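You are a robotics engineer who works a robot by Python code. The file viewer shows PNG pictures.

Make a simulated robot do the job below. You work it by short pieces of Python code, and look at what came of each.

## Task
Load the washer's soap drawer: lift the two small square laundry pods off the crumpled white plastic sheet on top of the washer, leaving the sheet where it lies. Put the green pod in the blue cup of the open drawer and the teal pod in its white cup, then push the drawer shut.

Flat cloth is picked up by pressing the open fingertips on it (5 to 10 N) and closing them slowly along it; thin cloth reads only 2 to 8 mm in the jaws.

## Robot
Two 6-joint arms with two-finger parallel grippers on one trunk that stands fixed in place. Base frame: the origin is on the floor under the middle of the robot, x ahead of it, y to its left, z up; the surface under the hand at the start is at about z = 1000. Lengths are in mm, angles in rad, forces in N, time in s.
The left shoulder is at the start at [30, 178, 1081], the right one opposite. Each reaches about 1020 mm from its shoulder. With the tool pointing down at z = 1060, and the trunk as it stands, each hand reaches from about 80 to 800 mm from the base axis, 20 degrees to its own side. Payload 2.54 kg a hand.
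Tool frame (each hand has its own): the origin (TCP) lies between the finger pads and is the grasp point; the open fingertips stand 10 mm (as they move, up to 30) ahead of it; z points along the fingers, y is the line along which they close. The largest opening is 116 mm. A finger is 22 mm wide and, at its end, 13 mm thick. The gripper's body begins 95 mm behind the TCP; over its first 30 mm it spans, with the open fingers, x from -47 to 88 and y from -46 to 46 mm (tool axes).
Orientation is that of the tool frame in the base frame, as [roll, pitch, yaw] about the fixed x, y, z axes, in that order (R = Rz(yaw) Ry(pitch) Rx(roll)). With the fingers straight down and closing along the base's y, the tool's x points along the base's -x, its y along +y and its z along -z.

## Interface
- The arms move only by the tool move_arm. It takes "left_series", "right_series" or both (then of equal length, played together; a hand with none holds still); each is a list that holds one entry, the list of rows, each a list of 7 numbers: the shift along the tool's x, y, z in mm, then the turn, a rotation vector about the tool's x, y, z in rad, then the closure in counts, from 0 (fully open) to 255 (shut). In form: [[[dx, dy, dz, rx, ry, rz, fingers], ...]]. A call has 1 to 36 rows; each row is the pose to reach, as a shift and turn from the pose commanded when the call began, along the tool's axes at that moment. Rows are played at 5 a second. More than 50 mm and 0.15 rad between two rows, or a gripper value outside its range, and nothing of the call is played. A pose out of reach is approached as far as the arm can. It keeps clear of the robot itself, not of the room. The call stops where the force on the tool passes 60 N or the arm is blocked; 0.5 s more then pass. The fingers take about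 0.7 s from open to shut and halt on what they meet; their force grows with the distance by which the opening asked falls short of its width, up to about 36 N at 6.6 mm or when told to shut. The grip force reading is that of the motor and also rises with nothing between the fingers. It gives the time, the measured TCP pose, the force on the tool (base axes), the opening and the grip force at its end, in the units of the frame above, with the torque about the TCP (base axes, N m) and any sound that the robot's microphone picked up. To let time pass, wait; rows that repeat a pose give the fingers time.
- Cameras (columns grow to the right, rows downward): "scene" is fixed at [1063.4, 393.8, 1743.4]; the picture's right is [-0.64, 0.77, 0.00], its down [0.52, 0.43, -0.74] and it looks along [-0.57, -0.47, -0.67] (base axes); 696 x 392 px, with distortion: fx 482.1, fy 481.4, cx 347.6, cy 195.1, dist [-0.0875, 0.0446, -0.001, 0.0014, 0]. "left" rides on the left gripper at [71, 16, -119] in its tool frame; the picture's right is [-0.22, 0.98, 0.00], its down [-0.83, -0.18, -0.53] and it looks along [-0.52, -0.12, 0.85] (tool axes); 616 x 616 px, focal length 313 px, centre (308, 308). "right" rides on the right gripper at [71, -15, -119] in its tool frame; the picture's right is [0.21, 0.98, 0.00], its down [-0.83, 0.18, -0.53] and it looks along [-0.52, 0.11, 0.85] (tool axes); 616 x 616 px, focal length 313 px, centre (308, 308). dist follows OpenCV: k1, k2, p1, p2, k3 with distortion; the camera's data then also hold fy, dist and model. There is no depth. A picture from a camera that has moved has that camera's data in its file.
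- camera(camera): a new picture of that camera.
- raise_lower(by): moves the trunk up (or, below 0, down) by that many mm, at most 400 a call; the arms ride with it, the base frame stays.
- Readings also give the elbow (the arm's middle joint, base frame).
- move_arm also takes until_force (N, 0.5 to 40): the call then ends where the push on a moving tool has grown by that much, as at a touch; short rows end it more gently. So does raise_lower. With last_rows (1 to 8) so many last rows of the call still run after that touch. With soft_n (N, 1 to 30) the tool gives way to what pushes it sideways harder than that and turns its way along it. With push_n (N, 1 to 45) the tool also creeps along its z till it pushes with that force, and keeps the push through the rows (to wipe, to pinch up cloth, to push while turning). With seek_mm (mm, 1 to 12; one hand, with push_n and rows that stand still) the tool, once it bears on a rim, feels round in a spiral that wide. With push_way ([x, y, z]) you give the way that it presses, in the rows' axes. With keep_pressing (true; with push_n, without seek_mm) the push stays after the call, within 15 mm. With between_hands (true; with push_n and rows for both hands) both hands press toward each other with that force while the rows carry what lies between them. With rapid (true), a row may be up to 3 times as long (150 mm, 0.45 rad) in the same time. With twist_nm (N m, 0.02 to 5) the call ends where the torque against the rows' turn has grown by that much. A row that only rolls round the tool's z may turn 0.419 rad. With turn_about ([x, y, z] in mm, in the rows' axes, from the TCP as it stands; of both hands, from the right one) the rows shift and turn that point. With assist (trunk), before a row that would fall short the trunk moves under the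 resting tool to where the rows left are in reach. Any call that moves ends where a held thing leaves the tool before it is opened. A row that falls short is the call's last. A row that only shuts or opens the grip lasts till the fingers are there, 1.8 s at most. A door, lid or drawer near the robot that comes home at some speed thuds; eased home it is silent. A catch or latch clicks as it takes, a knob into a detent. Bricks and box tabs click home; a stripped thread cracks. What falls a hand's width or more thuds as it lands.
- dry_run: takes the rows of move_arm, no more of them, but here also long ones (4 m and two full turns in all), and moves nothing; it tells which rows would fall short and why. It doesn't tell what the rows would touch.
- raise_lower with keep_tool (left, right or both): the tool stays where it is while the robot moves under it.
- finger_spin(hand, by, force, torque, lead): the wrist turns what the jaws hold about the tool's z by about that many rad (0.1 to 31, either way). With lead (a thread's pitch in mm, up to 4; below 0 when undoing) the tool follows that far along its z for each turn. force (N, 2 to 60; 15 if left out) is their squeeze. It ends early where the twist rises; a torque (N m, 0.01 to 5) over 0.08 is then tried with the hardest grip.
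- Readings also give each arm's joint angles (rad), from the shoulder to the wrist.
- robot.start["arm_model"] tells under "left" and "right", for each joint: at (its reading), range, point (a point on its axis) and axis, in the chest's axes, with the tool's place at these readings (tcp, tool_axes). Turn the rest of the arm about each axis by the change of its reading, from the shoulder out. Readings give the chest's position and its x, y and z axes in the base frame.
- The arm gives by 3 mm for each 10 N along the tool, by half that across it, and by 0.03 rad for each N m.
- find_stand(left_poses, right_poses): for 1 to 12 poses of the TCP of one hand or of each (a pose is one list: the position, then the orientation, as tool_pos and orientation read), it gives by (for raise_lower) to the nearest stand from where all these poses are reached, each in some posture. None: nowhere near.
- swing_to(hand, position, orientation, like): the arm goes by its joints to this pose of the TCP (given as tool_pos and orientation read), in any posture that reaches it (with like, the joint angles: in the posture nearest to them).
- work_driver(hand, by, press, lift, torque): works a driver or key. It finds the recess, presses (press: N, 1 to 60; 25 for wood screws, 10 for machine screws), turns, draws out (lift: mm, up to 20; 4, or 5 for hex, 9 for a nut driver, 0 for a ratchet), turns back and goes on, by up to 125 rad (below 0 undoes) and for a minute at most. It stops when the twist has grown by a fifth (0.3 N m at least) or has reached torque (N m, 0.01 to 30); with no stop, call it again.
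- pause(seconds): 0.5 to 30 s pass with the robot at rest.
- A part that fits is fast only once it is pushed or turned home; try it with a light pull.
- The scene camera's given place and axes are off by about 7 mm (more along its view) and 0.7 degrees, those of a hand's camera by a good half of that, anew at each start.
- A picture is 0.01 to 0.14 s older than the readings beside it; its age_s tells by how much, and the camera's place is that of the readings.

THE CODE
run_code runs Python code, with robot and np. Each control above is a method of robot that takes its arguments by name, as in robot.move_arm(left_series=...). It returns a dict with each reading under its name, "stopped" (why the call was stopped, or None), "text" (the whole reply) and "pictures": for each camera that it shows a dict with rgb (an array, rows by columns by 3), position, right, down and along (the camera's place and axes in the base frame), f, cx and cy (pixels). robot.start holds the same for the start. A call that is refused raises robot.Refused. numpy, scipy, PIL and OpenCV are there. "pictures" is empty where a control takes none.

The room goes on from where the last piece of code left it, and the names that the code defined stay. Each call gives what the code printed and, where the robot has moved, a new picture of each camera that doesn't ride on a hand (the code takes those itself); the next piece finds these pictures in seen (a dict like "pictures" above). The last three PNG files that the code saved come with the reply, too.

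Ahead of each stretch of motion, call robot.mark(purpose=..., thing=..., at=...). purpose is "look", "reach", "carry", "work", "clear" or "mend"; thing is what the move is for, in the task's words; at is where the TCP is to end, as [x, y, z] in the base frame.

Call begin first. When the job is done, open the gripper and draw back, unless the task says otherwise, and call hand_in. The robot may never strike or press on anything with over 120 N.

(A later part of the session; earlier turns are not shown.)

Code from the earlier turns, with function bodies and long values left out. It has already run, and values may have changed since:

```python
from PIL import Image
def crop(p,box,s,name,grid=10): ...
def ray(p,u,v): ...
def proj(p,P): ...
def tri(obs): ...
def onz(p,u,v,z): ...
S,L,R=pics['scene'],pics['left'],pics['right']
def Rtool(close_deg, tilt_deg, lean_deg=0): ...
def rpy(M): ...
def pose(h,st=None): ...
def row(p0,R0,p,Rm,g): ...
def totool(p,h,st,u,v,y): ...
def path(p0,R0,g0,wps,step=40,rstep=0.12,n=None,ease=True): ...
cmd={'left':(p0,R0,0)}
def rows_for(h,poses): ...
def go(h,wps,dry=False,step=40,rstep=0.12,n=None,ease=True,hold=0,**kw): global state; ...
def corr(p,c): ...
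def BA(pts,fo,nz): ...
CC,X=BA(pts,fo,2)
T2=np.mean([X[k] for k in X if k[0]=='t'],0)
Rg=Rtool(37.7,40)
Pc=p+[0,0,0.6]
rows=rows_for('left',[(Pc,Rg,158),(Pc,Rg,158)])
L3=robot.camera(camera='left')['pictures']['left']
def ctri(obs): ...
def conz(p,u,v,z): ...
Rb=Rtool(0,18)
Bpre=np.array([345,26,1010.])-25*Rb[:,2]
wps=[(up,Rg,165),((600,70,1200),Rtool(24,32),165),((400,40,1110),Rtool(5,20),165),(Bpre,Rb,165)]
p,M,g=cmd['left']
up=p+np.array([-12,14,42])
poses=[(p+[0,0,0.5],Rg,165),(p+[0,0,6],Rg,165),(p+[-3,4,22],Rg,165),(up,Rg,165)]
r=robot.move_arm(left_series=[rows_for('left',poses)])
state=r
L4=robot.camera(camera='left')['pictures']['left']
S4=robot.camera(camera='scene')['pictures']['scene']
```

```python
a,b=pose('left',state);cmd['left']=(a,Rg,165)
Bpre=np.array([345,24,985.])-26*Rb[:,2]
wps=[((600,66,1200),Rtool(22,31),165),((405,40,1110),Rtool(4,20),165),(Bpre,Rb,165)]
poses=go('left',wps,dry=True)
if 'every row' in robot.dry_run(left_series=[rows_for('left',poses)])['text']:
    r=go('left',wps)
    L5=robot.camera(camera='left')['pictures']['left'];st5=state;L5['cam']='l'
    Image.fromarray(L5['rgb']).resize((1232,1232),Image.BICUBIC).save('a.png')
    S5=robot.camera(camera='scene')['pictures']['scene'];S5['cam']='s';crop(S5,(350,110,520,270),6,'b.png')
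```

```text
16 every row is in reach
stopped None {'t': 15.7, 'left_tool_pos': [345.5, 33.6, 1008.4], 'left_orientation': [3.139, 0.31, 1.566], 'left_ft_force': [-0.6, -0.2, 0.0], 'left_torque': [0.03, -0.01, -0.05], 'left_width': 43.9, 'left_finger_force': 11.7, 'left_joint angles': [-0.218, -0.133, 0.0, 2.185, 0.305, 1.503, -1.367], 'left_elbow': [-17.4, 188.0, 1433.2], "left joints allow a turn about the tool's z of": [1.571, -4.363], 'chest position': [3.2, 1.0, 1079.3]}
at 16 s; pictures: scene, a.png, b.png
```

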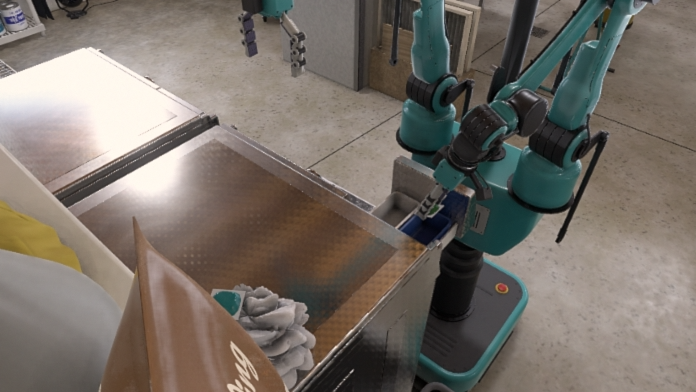

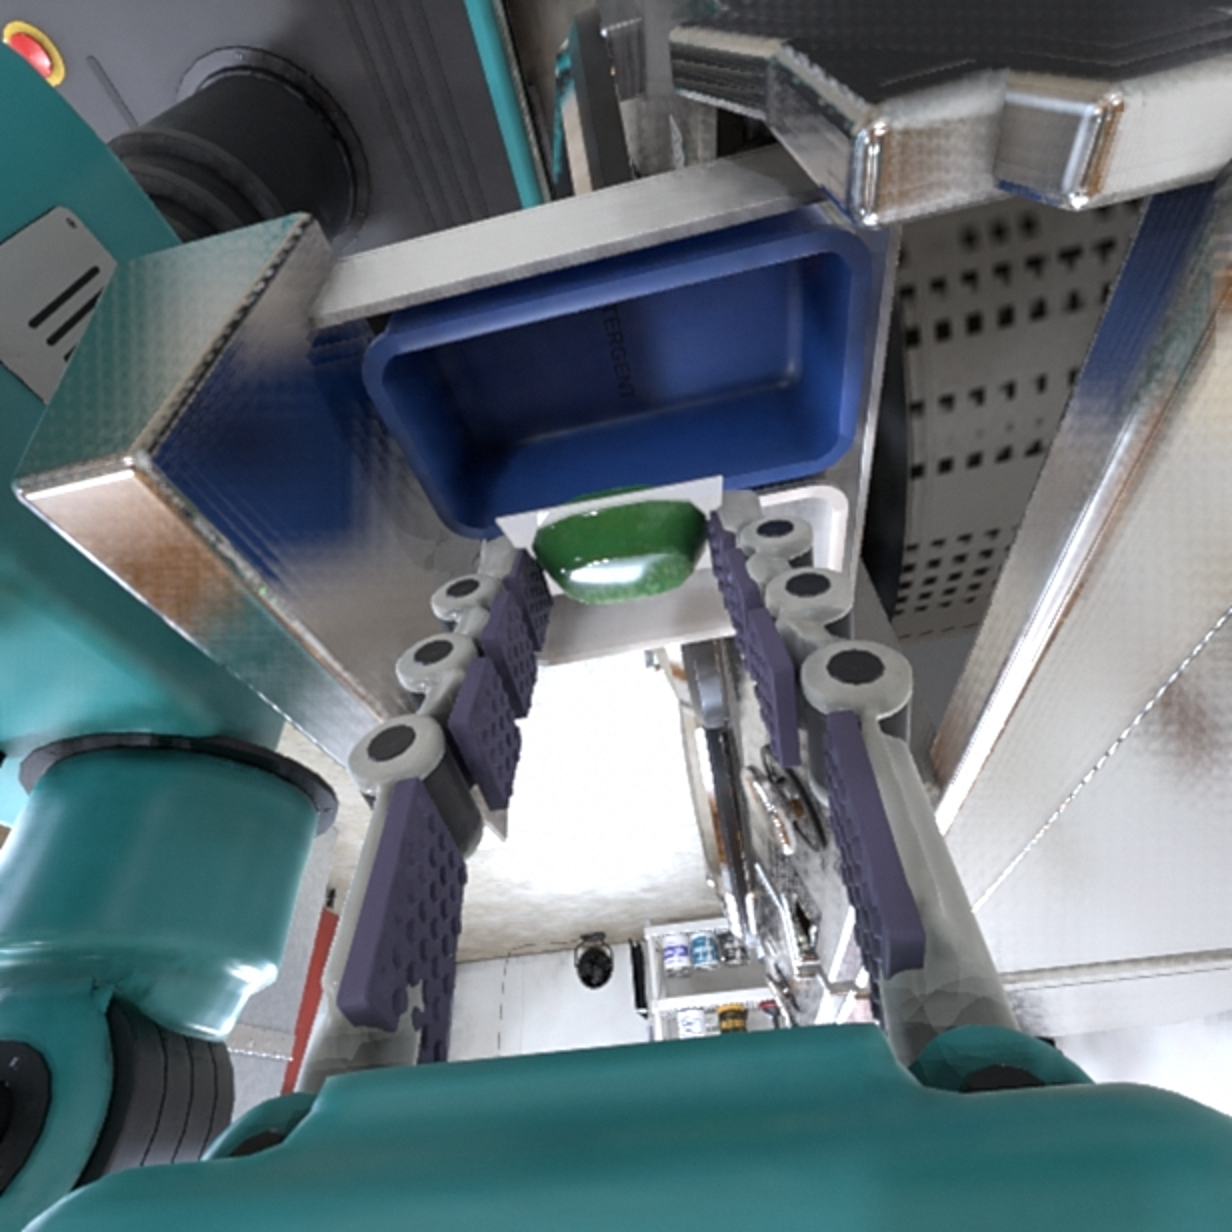

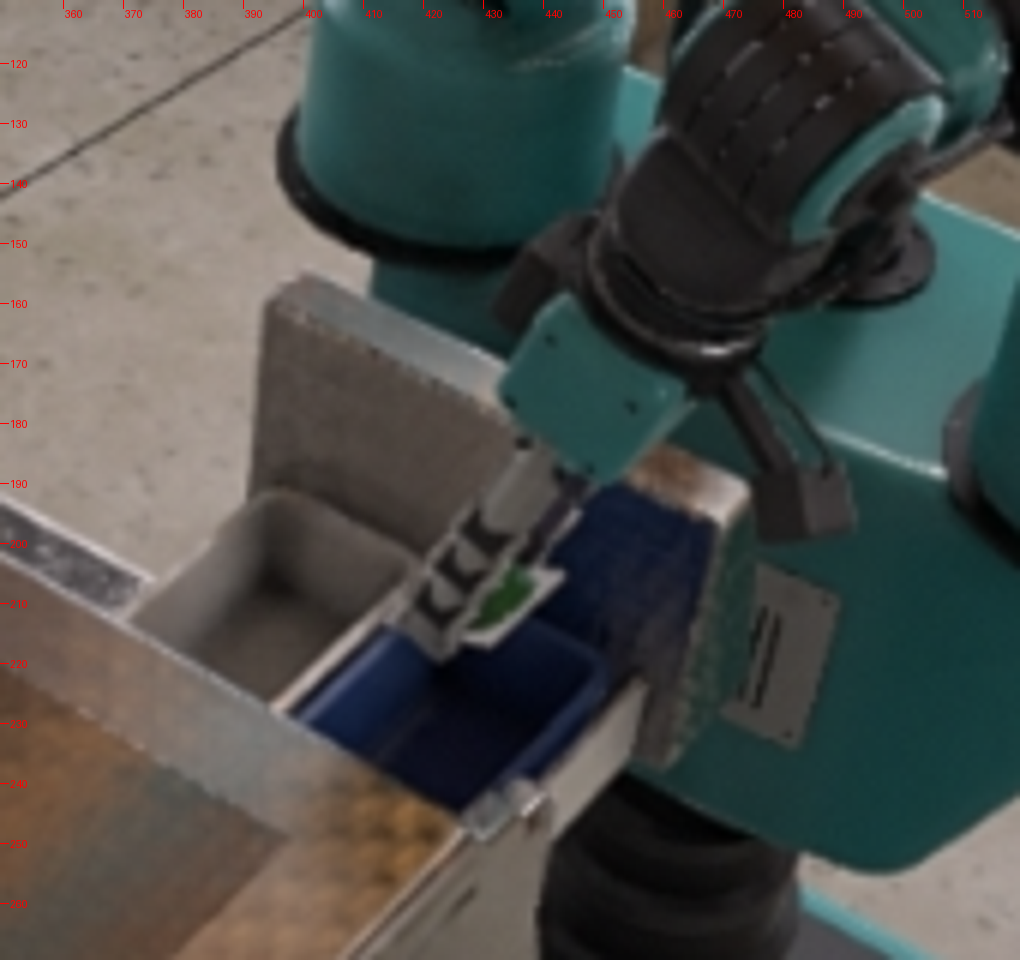

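```python
print('front inner top',ctri([(S,469,197.5),(L5,70,231)]))
print('front outer top',ctri([(S,475.5,191),(L5,8.5,245)]))
print('front inner bottom',ctri([(S,461,238),(L5,152,107)]))
print('cheek',ctri([(L,175,78.5),(R,585,158.5),(L5,432.5,112)]))
print('blue rear -y',ctri([(L,133,114),(R,486,153),(L5,421,231)]))
print('blue rear +y',ctri([(L,176,104),(R,529,161),(L5,427,117)]))
print('blue front +y',ctri([(S,450.5,220),(R,594,37),(L5,186,173)]))
print('blue floor rear -y',ctri([(L,146,108),(L5,396,191.5)]))
for z in [910]:
    print('inner near',[conz(L5,u/2,v/2,z) for u,v in [(450,342),(600,305),(780,260)]])
    print('far rim outer',[conz(L5,u/2,v/2,z) for u,v in [(760,487),(810,474)]],'inner',conz(L5,780/2,467/2,z))
    print('ends',[conz(L5,u/2,v/2,z) for u,v in [(412,440),(843,350)]])
print('floor line',[[conz(L5,u/2,v/2,z) for u,v in [(480,452),(792,383)]] for z in (850,860,870)])
P5,M5=pose('left',st5)
for o in ([(S5,443.5,204),(L5,249,259.3)],[(S5,432,217),(L5,360.3,238.5)]):
    Xp,e=ctri(o);print(Xp,e,(M5.T@(Xp-P5)).round(1))
print(proj(corr(S5,CC['s']),P5+M5@[88,0,-95]),proj(corr(S5,CC['s']),P5+M5@[71,16,-119]))
```

```text
front inner top (array([265.7,  88.1, 996.2]), [[-0.2, -0.9], [1.0, -5.3]])
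front outer top (array([ 283.6,  106.7, 1036.3]), [[-0.2, 0.1], [-2.2, 0.3]])
front inner bottom (array([253.5,  85.7, 845.8]), [[-0.9, -0.4], [-2.4, -3.4]])
cheek (array([404.2,  88.9, 973.7]), [[-1.2, -0.1], [-0.0, 0.3], [-0.2, -4.4]])
blue rear -y (array([424.1, -12.4, 916.2]), [[-1.3, 0.7], [0.7, -0.6], [0.2, -2.9]])
blue rear +y (array([423.5,  58.9, 910.7]), [[0.1, -1.5], [-0.8, 1.6], [-1.0, 1.9]])
blue front +y (array([275.4,  59.3, 907.1]), [[-0.4, 0.6], [-0.8, 1.9], [-4.7, 2.6]])
blue floor rear -y (array([416.5,  -5.2, 874. ]), [[-0.3, -0.1], [0.2, -0.6]])
inner near [array([303.4,  57. , 910. ]), array([350.5,  57.1, 910. ]), array([403.5,  57.4, 910. ])]
far rim outer [array([395.4, -24.1, 910. ]), array([414.5, -22.8, 910. ])] inner [403.1 -16.5 910. ]
ends [array([277.2,  27.8, 910. ]), array([423.5,  25.2, 910. ])]
floor line [[array([278.4, -20.9, 850. ]), array([422.4, -20.9, 850. ])], [array([281.7, -14.5, 860. ]), array([419.9, -14.5, 860. ])], [array([284.9,  -8.1, 870. ]), array([417.4,  -8.2, 870. ])]]
[323.3  55.8 995.9] [[-0.1, -0.1], [0.1, -0.7]] [ 24.9 -22.3   5.1]
[371.8  55.4 994.1] [[-0.4, -0.9], [0.5, -5.3]] [25.2 26.2  7. ]
[480.87152769 202.12373861] [475.64971522 194.06473711]
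at 16 s; pictures: none, as the robot has not moved
```

```python
a,b=pose('left',state);p,M,g=cmd['left'];print(a-p)
P_mid=np.array([343,24.5,938.]);P_low=np.array([343,24,897.])
go('left',[(P_mid,Rb,165),(P_low,Rb,165)],dry=True)
r=go('left',[(P_mid,Rb,165)],step=28,n=4)
if not r['stopped']:
    r=go('left',[(P_low,Rb,165)],step=6,ease=False,until_force=2.0)
L6=robot.camera(camera='left')['pictures']['left'];st6=state;L6['cam']='l'
Image.fromarray(L6['rgb']).resize((1232,1232),Image.BICUBIC).save('a.png')
S6=robot.camera(camera='scene')['pictures']['scene'];S6['cam']='s';crop(S6,(350,140,520,290),6,'b.png')
```

```text
[ 0.5         1.56555815 -1.32746942]
5 every row is in reach
stopped None {'t': 16.9, 'left_tool_pos': [343.8, 26.5, 937.7], 'left_orientation': [3.141, 0.316, 1.568], 'left_ft_force': [0.5, 0.8, 0.0], 'left_torque': [0.02, 0.0, 0.02], 'left_width': 43.9, 'left_finger_force': 11.4, 'left_joint angles': [-0.239, 0.073, 0.0, 2.505, 0.307, 1.496, -1.346], 'left_elbow': [57.0, 172.3, 1435.8], "left joints allow a turn about the tool's z of": [1.571, -4.363], 'chest position': [3.5, 0.9, 1079.3]}
stopped stopped in row 7 (left hand): the force on the tool changed by as much as was asked; the commanded pose now lies on the row's line, as far along as the tool got {'t': 19.3, 'left_tool_pos': [344.6, 26.4, 899.0], 'left_orientation': [3.141, 0.316, 1.568], 'left_ft_force': [0.4, -0.2, -0.2], 'left_torque': [-0.02, -0.03, 0.01], 'left_width': 43.9, 'left_finger_force': 11.3, 'left_joint angles': [-0.243, 0.215, 0.0, 2.677, 0.305, 1.496, -1.344], 'left_elbow': [103.0, 159.6, 1427.3], "left joints allow a turn about the tool's z of": [1.571, -4.363], 'chest position': [3.3, 0.9, 1079.2]}
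at 19 s; pictures: scene, a.png, b.png
```

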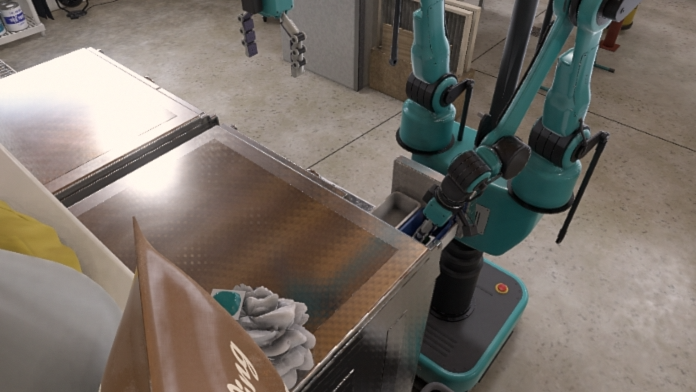

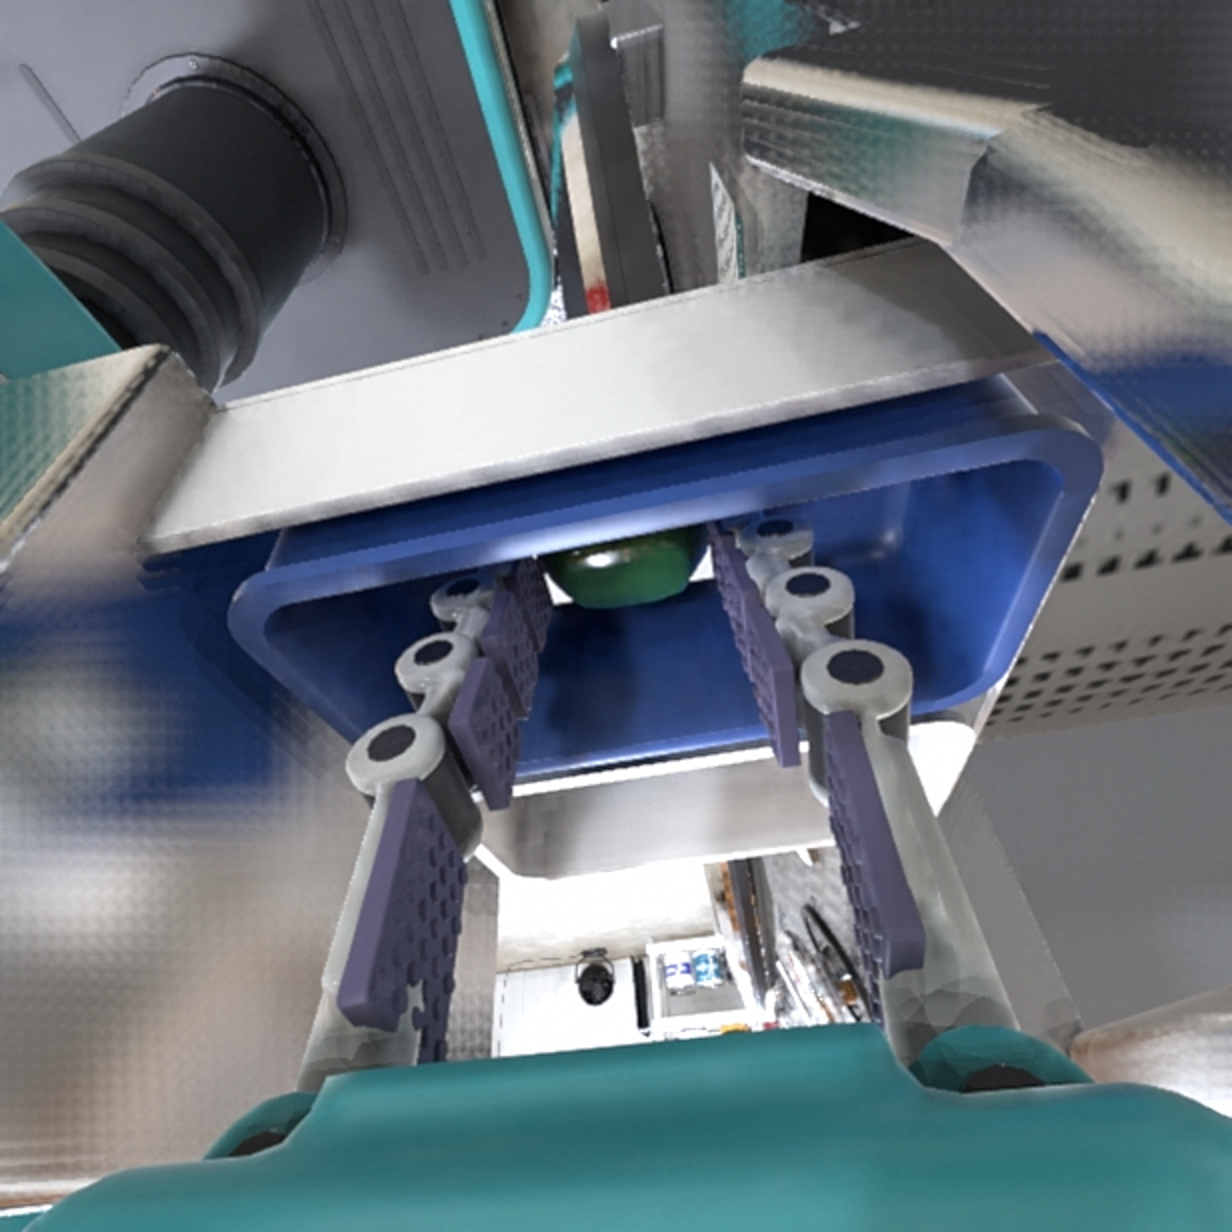

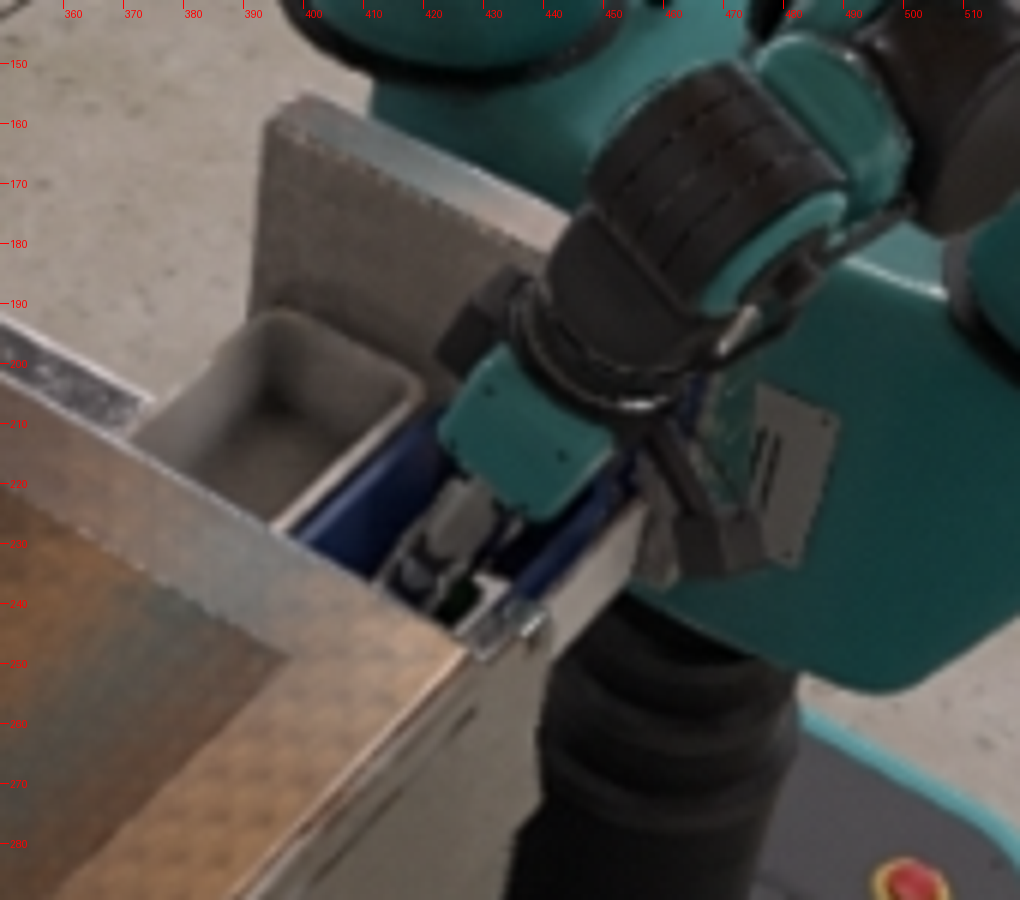

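```python
tc=[conz(S4,u,v,1152.8) for u,v in [(245,290.5),(212.3,288.3),(238.3,319.3)]];print(tc)
T3=(tc[1]+tc[2])/2;print(T3,T2)
d=tc[2]-tc[0];e=tc[1]-tc[0];print(np.degrees(np.arctan2(d[1],d[0])),np.degrees(np.arctan2(e[1],e[0]))+90)
Rt=Rtool(37,45);fw=np.array([np.cos(np.radians(-53)),np.sin(np.radians(-53)),0])
Pt=T3-15*fw+[0,0,23.3];pre=Pt-55*Rt[:,2]
p,M,g=cmd['left']
sv=cmd['left'];cmd['left']=(p,Rb,124)
wps=[(p+[0,6,70],Rb,124),((385,40,1105),Rtool(4,21),118),((600,50,1200),Rtool(22,36),105),(pre,Rt,100)]
poses=path(p,Rb,124,wps)
cmd['left']=sv
rows=rows_for('left',[(p,Rb,140),(p,Rb,124)]+poses+[(Pt,Rt,100)])
print(len(rows),robot.dry_run(left_series=[rows])['text'])
print(np.array([a for a,b,c in poses]).round(0))
```

```text
[array([ 8.3030e+02, -9.0000e-01,  1.1528e+03]), array([ 859.7,  -41.7, 1152.8]), array([ 870.2,   29.7, 1152.8])]
[ 864.95   -6.   1152.8 ] [ 860.30909843   -8.34161431 1152.43569257]
37.485222455780075 35.77607771789474
23 every row is in reach
[[ 345.   28.  916.]
 [ 345.   31.  953.]
 [ 346.   34.  990.]
 [ 353.   36. 1029.]
 [ 365.   38. 1067.]
 [ 380.   39. 1098.]
 [ 398.   41. 1120.]
 [ 425.   43. 1140.]
 [ 459.   45. 1158.]
 [ 496.   47. 1174.]
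 [ 536.   49. 1187.]
 [ 575.   50. 1196.]
 [ 611.   50. 1201.]
 [ 647.   49. 1205.]
 [ 683.   48. 1208.]
 [ 720.   46. 1211.]
 [ 757.   44. 1213.]
 [ 794.   41. 1215.]
 [ 821.   38. 1215.]
 [ 833.   37. 1215.]]
at 19 s; pictures: scene
```

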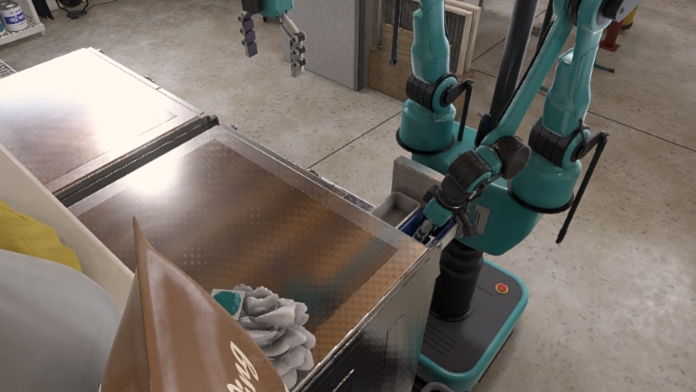

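```python
p,M,g=cmd['left']
out=p+[2,8,95]
robot.mark(purpose='clear',thing='green pod',at=list(map(float,out)))
poses=[(p,Rb,143),(p,Rb,124),(p+[0,1,12],Rb,124),(p+[0,4,42],Rb,124),(p+[1,6,74],Rb,124),(out,Rb,124)]
r=robot.move_arm(left_series=[rows_for('left',poses)]);state=r;cmd['left']=(out,Rb,124)
print(r['text'][:400],out)
L7=robot.camera(camera='left')['pictures']['left'];st7=state;L7['cam']='l'
Image.fromarray(L7['rgb']).resize((1232,1232),Image.BICUBIC).save('a.png')
```

```text
t: 21.0
left_tool_pos: [347.3, 33.8, 993.3]
left_orientation: [-3.141, 0.313, 1.568]
left_ft_force: [0.1, 0.1, -0.3]
left_torque: [0.02, -0.03, 0.0]
left_width: 60.0
left_finger_force: 0.0
left_joint angles: [-0.213, -0.089, 0.0, 2.25, 0.307, 1.504, -1.372]
left_elbow: [1.4, 185.1, 1434.0]
right_tool_pos: [503.8, -263.5, 1311.4]
right_orientation: [-3.14, -0.001, -3.141]
right_ft_force: [0.4, 0.5, [346.6  34.4 994. ]
at 21 s; pictures: scene, a.png
```

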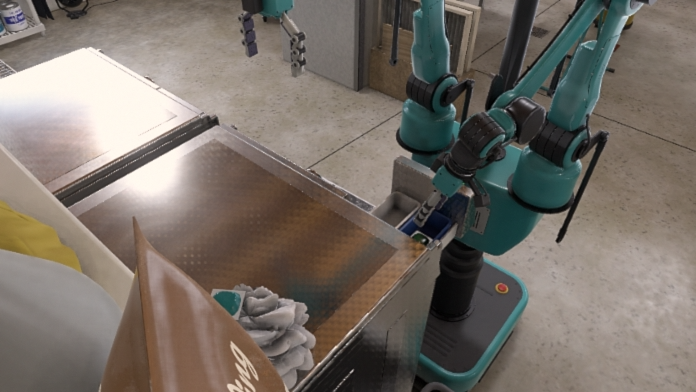

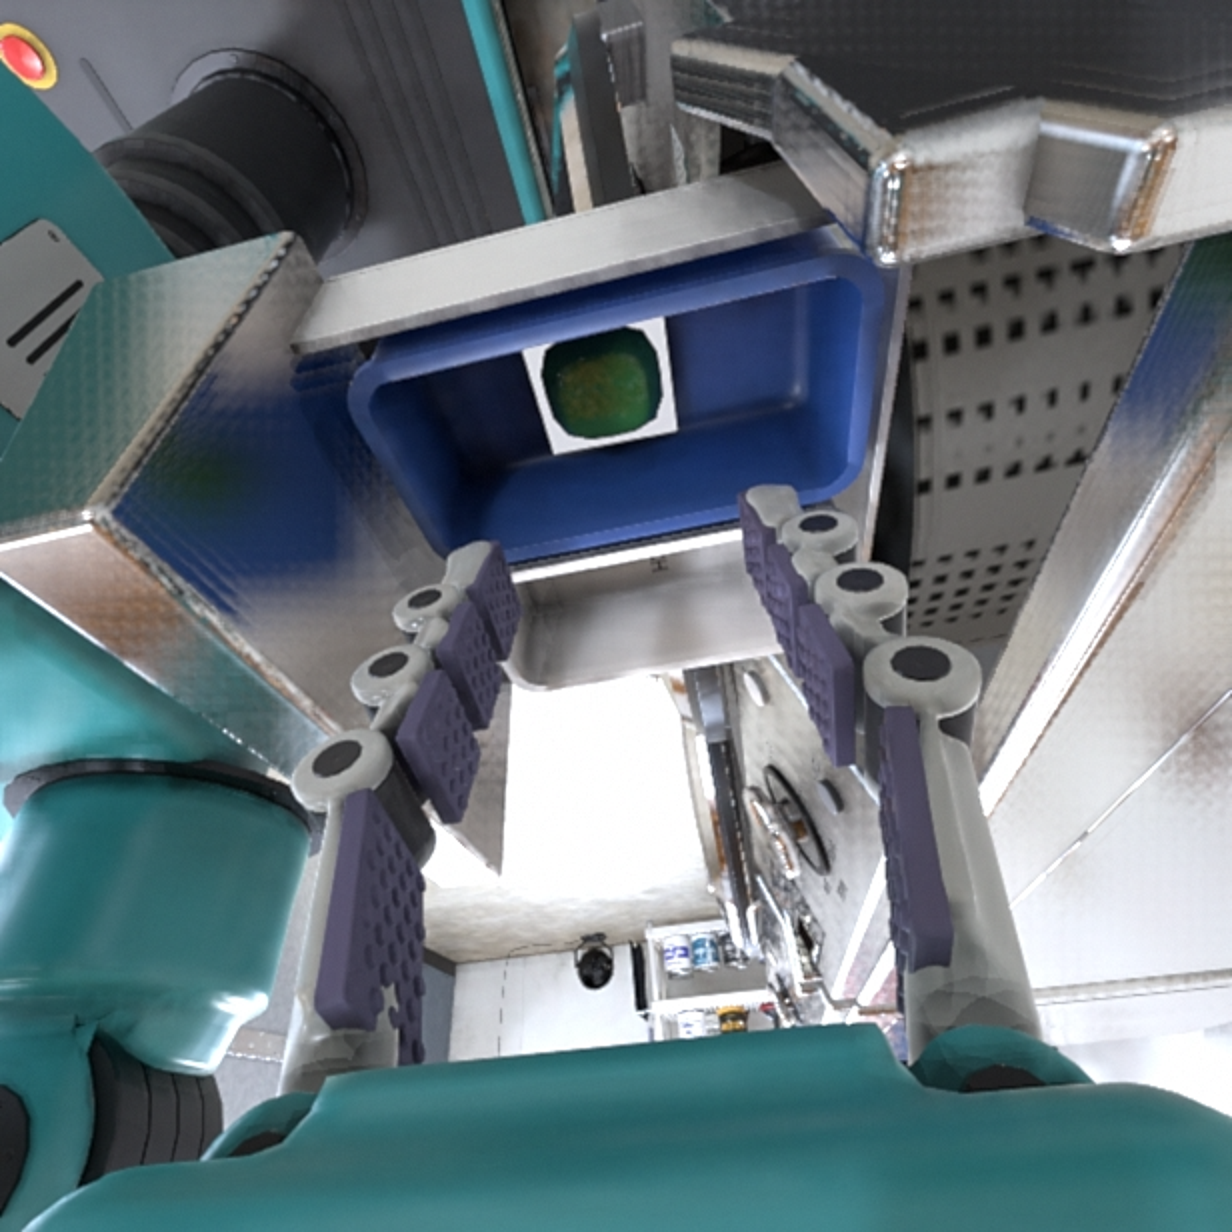

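```python
wps=[((390,40,1105),Rtool(4,21),118),((600,48,1200),Rtool(22,36),112),(pre,Rt,110)]
poses=go('left',wps,dry=True)
if 'every row' in robot.dry_run(left_series=[rows_for('left',poses)])['text']:
    robot.mark(purpose='reach',thing='teal pod',at=list(map(float,Pt)))
    r=go('left',wps);print(pre,rpy(Rt))
    L8=robot.camera(camera='left')['pictures']['left'];st8=state;L8['cam']='l'
    crop(L8,(220,170,420,340),6,'a.png')
    S8=robot.camera(camera='scene')['pictures']['scene'];S8['cam']='s';crop(S8,(180,220,350,350),6,'b.png')
```

```text
17 every row is in reach
stopped None {'t': 25.0, 'left_tool_pos': [831.6, 34.9, 1217.7], 'left_orientation': [-3.135, 0.786, 2.22], 'left_ft_force': [-0.2, -1.2, 0.9], 'left_torque': [0.04, 0.01, -0.02], 'left_width': 64.8, 'left_finger_force': 0.0, 'left_joint angles': [-0.005, 0.93, 0.0, 1.251, 0.674, 1.129, -1.077], 'left_elbow': [312.3, 176.9, 1293.3], "left joints allow a turn about the tool's z of": [1.92, -4.014], 'chest position': [3.0, 1.4, 1080.0]}
[ 832.51766304   37.03916482 1214.99087297] [3.141592653589793, 0.7853981633974487, 2.2165681500327983]
at 25 s; pictures: scene, a.png, b.png
```

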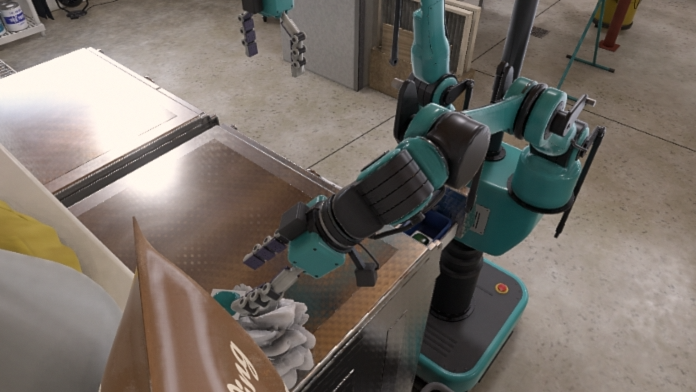

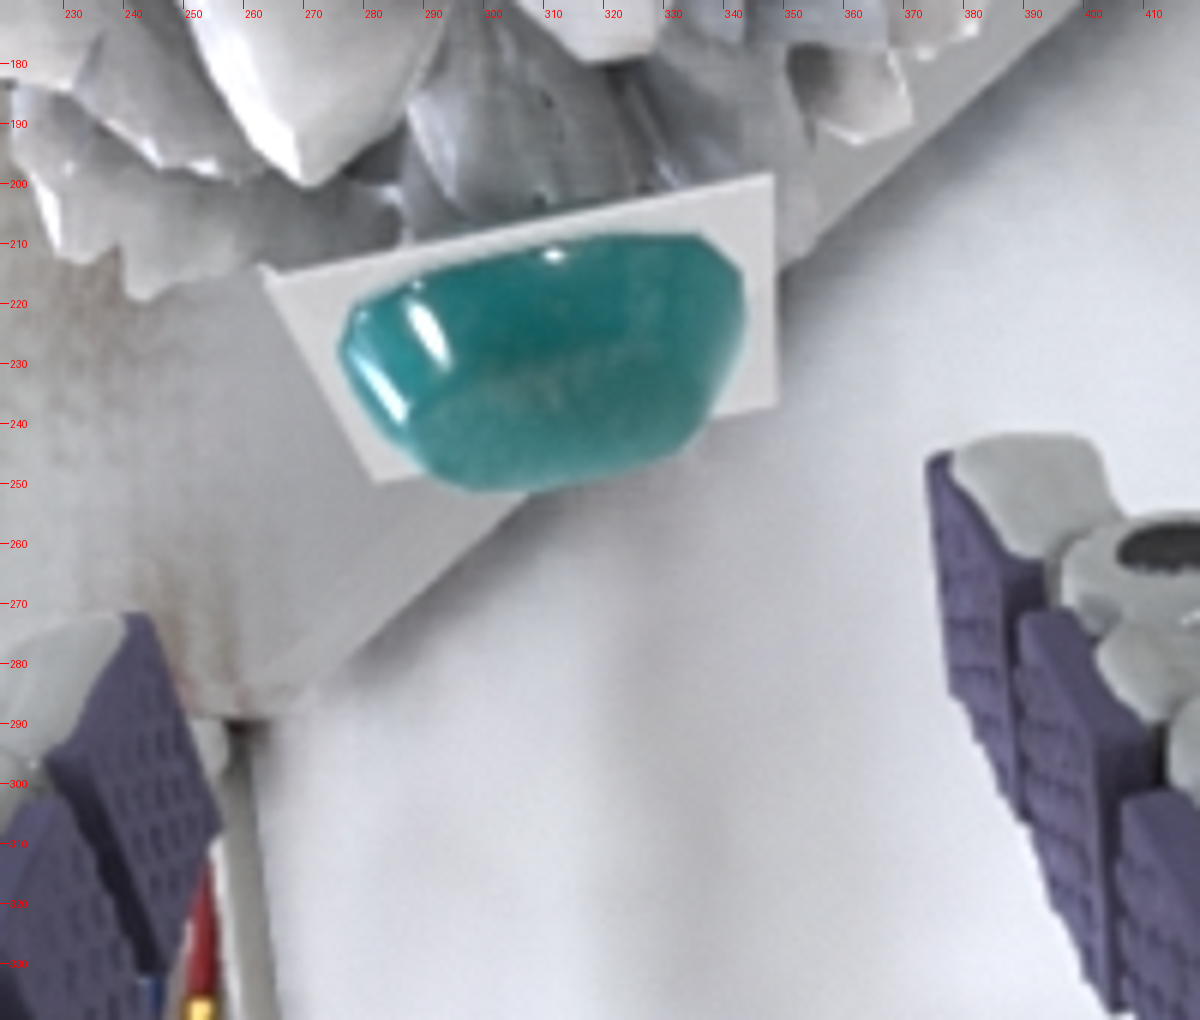

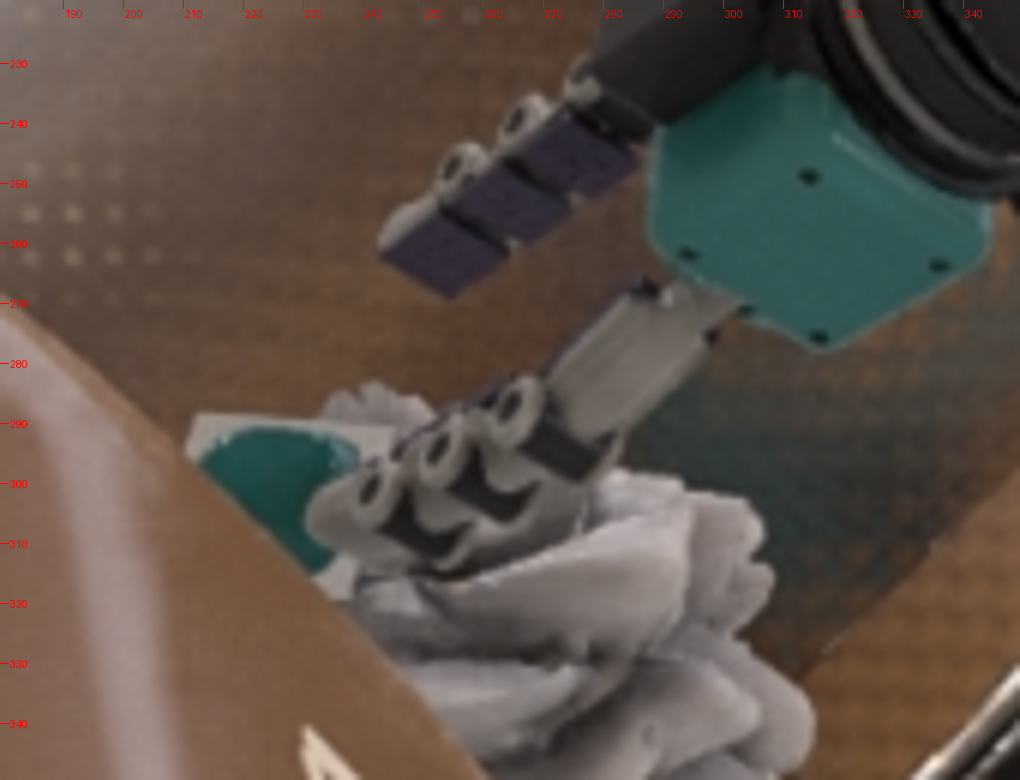

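```python
c8=[(263.3,216.7),(348.3,198),(349.3,236.7),(282,250)]
q=[conz(L8,u,v,1152.8) for u,v in c8];print(q,np.mean(q,0))
for (u,v),s in zip([c8[0],c8[3],c8[1]],[(245,290.5),(212.3,288.3),(238.3,319.3)]): print(ctri([(L8,u,v),(S4,*s)]))
P8,M8=pose('left',st8)
print((M8.T@(np.mean(q,0)-P8)).round(1))
for u,v,s in [(244,272,-1),(256.3,307.5,-1),(374,246.5,1),(377.5,285,1)]:
    o,d=ray(corr(L8,CC['l']),u,v);o=M8.T@(o-P8);d=M8.T@d
    print((o+d*(26-o[2])/d[2]).round(1))
```

```text
[array([ 8.2810e+02, -2.0000e-01,  1.1528e+03]), array([ 868.2,   30.4, 1152.8]), array([ 898.4,  -10.8, 1152.8]), array([ 857.8,  -40.7, 1152.8])] [ 863.125   -5.325 1152.8  ]
(array([ 829.3,   -2.5, 1151. ]), [[0.4, -0.5], [-0.0, -0.3]])
(array([ 859.1,  -42.8, 1151.5]), [[0.2, -0.2], [-0.0, -0.2]])
(array([ 869.7,   28.8, 1151.5]), [[0.1, -0.1], [-0.0, -0.1]])
[ 9.8  1.3 82. ]
[ 11.8 -33.9  26. ]
[-10.2 -34.1  26. ]
[11.5 33.1 26. ]
[-10.3  32.7  26. ]
at 25 s; pictures: none, as the robot has not moved
```

```python
T4=np.array([863.6,-6,1152.4])
want=T4-15*fw+[0,0,23.9]
Pt=want+[0.4,0.8,-0.6]
r=go('left',[(Pt,Rt,118)],step=16,until_force=2.5);print(want)
L9=robot.camera(camera='left')['pictures']['left'];st9=state;L9['cam']='l'
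crop(L9,(170,120,470,400),4,'a.png',20)
S9=robot.camera(camera='scene')['pictures']['scene'];S9['cam']='s';crop(S9,(180,230,350,360),6,'b.png')
P9,M9=pose('left');print((M9.T@(T4-P9)).round(1))
```

```text
stopped None {'t': 28.0, 'left_tool_pos': [854.4, 7.2, 1177.3], 'left_orientation': [-3.14, 0.784, 2.216], 'left_ft_force': [-0.1, -0.2, -0.3], 'left_torque': [0.01, 0.05, 0.01], 'left_width': 62.1, 'left_finger_force': 0.1, 'left_joint angles': [-0.047, 1.035, 0.0, 1.281, 0.656, 1.103, -1.042], 'left_elbow': [333.4, 164.4, 1259.6], "left joints allow a turn about the tool's z of": [1.92, -4.014], 'chest position': [3.1, 1.3, 1080.0]}
[ 854.57277465    5.97953265 1176.3       ]
[ 6.2 -0.5 29. ]
at 28 s; pictures: scene, a.png, b.png
```

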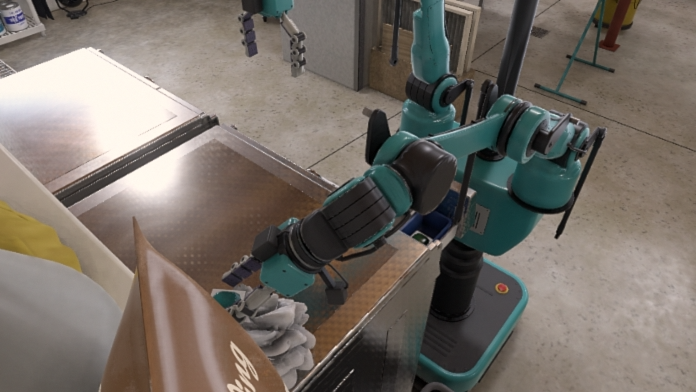

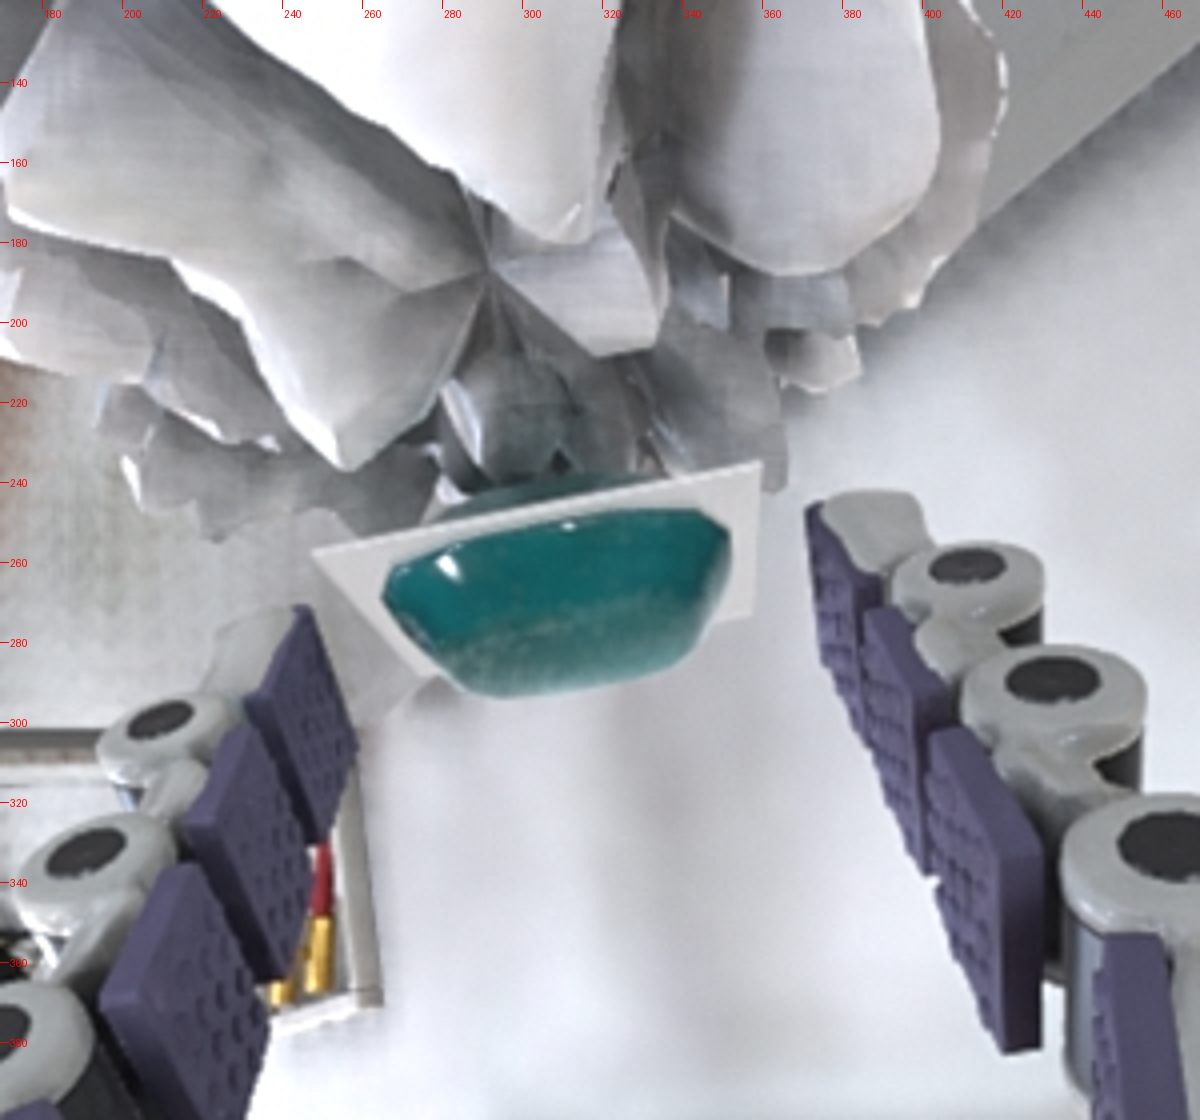

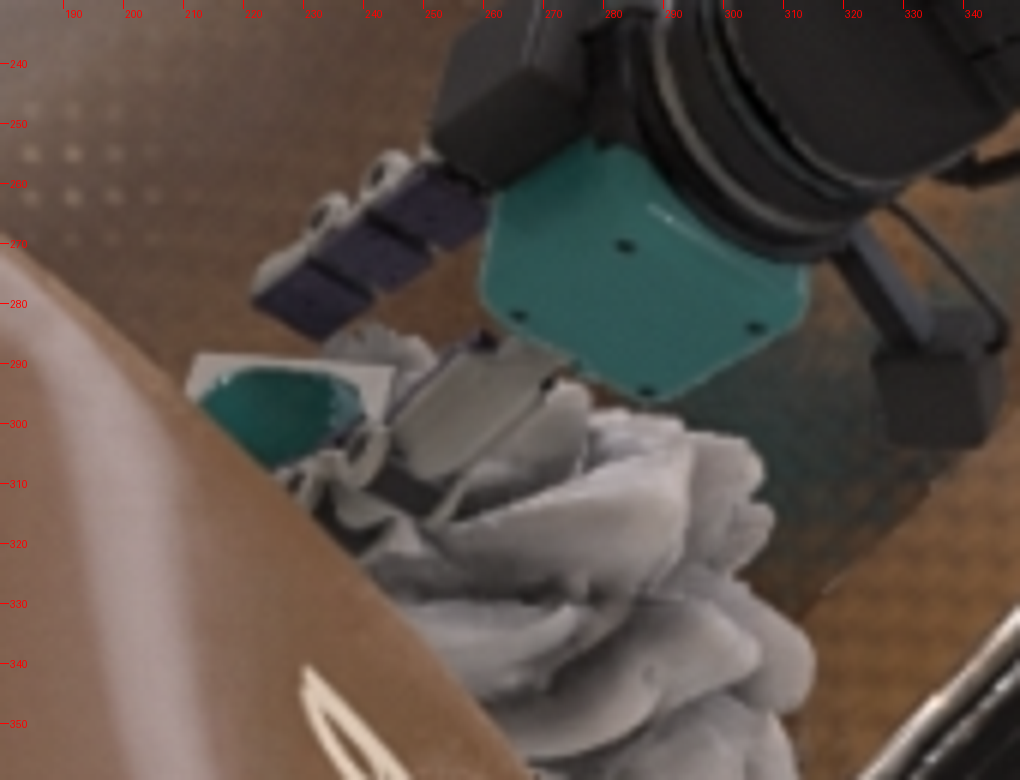

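```python
p,M,g=cmd['left']
Pc=p+fw*1.2+[0,0,-2.0]
rows=rows_for('left',[(Pc,Rt,130),(Pc,Rt,146),(Pc,Rt,156),(Pc,Rt,165)])
r=robot.move_arm(left_series=[rows]);state=r;cmd['left']=(Pc,Rt,165)
print(r['stopped'],{k:v for k,v in r.items() if k.startswith('left')})
L10=robot.camera(camera='left')['pictures']['left'];st10=state;L10['cam']='l'
crop(L10,(170,120,470,400),4,'a.png',20)
```

```text
None {'left_tool_pos': [854.0, 5.9, 1175.0], 'left_orientation': [-3.136, 0.785, 2.22], 'left_ft_force': [-0.9, 0.1, -0.1], 'left_mean force': [-0.05, 0.36, 0.19], 'left_torque': [0.0, -0.01, 0.01], 'left_width': 44.0, 'left_finger_force': 8.9, 'left_joint angles': [-0.047, 1.035, 0.0, 1.288, 0.656, 1.103, -1.04], 'left_elbow': [333.4, 164.4, 1259.6], "left joints allow a turn about the tool's z of": [1.92, -4.014]}
at 29 s; pictures: scene, a.png
```

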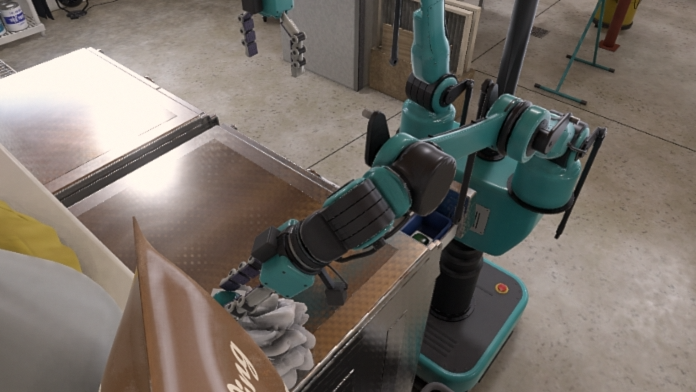

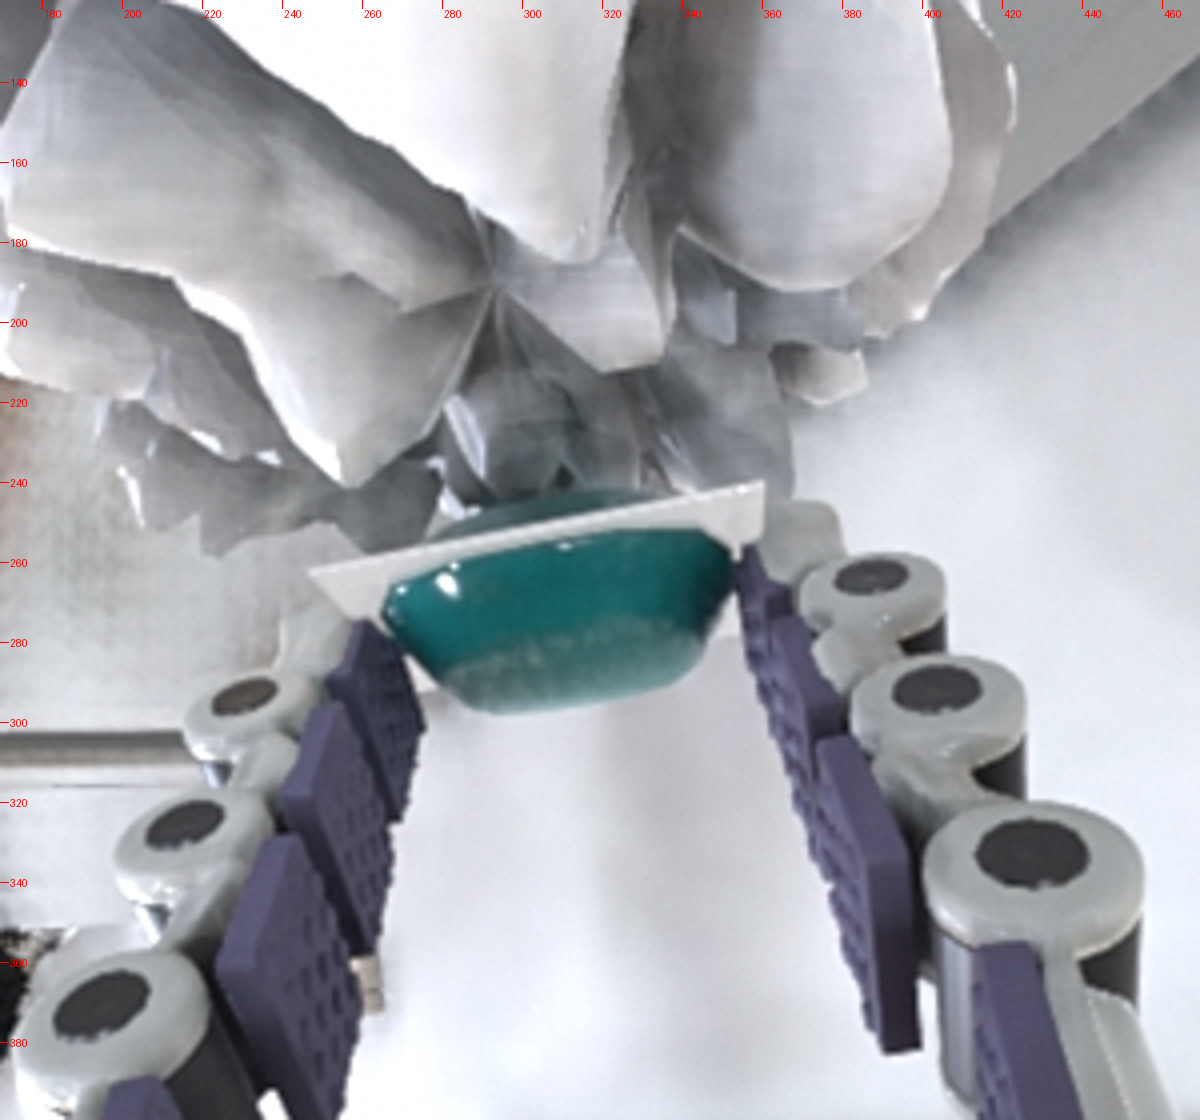

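```python
p,M,g=cmd['left']
Rw=Rtool(0,20)
Wpre=np.array([344,-62,1005.])
wps=[(p+[-10,10,36],Rt,165),((620,-10,1205),Rtool(22,34),165),((405,-52,1110),Rtool(4,22),165),(Wpre,Rw,165)]
poses=go('left',wps,dry=True)
print(np.array([a for a,b,c in poses]).round(0))
txt=robot.dry_run(left_series=[rows_for('left',poses+[((343,-66,897),Rw,165)])])['text'];print(txt)
if 'every row' in txt:
    robot.mark(purpose='carry',thing='teal pod',at=[343,-66,900])
    r=go('left',wps)
    L11=robot.camera(camera='left')['pictures']['left'];st11=state;L11['cam']='l'
    Image.fromarray(L11['rgb']).resize((1232,1232),Image.BICUBIC).save('a.png')
    S11=robot.camera(camera='scene')['pictures']['scene'];S11['cam']='s';crop(S11,(350,110,520,270),6,'b.png')
```

```text
18 every row is in reach
[[ 8.520e+02  1.200e+01  1.194e+03]
 [ 8.380e+02  1.600e+01  1.210e+03]
 [ 8.110e+02  1.300e+01  1.209e+03]
 [ 7.730e+02  1.000e+01  1.209e+03]
 [ 7.290e+02  4.000e+00  1.208e+03]
 [ 6.830e+02 -1.000e+00  1.207e+03]
 [ 6.400e+02 -7.000e+00  1.206e+03]
 [ 6.030e+02 -1.300e+01  1.204e+03]
 [ 5.650e+02 -1.900e+01  1.196e+03]
 [ 5.280e+02 -2.700e+01  1.184e+03]
 [ 4.910e+02 -3.400e+01  1.167e+03]
 [ 4.570e+02 -4.200e+01  1.148e+03]
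 [ 4.260e+02 -4.800e+01  1.127e+03]
 [ 4.000e+02 -5.300e+01  1.105e+03]
 [ 3.780e+02 -5.700e+01  1.078e+03]
 [ 3.600e+02 -6.000e+01  1.043e+03]
 [ 3.480e+02 -6.100e+01  1.017e+03]
 [ 3.440e+02 -6.200e+01  1.005e+03]]
every row is in reach
stopped None {'t': 33.2, 'left_tool_pos': [343.8, -62.2, 1006.6], 'left_orientation': [-3.141, 0.35, 1.571], 'left_ft_force': [1.1, -0.4, -0.6], 'left_torque': [0.01, 0.02, 0.0], 'left_width': 44.0, 'left_finger_force': 10.5, 'left_joint angles': [-0.468, -0.033, 0.0, 2.217, 0.314, 1.415, -1.127], 'left_elbow': [20.2, 182.6, 1436.0], "left joints allow a turn about the tool's z of": [1.745, -4.014], 'chest position': [2.0, -0.2, 1079.4]}
at 33 s; pictures: scene, a.png, b.png
```

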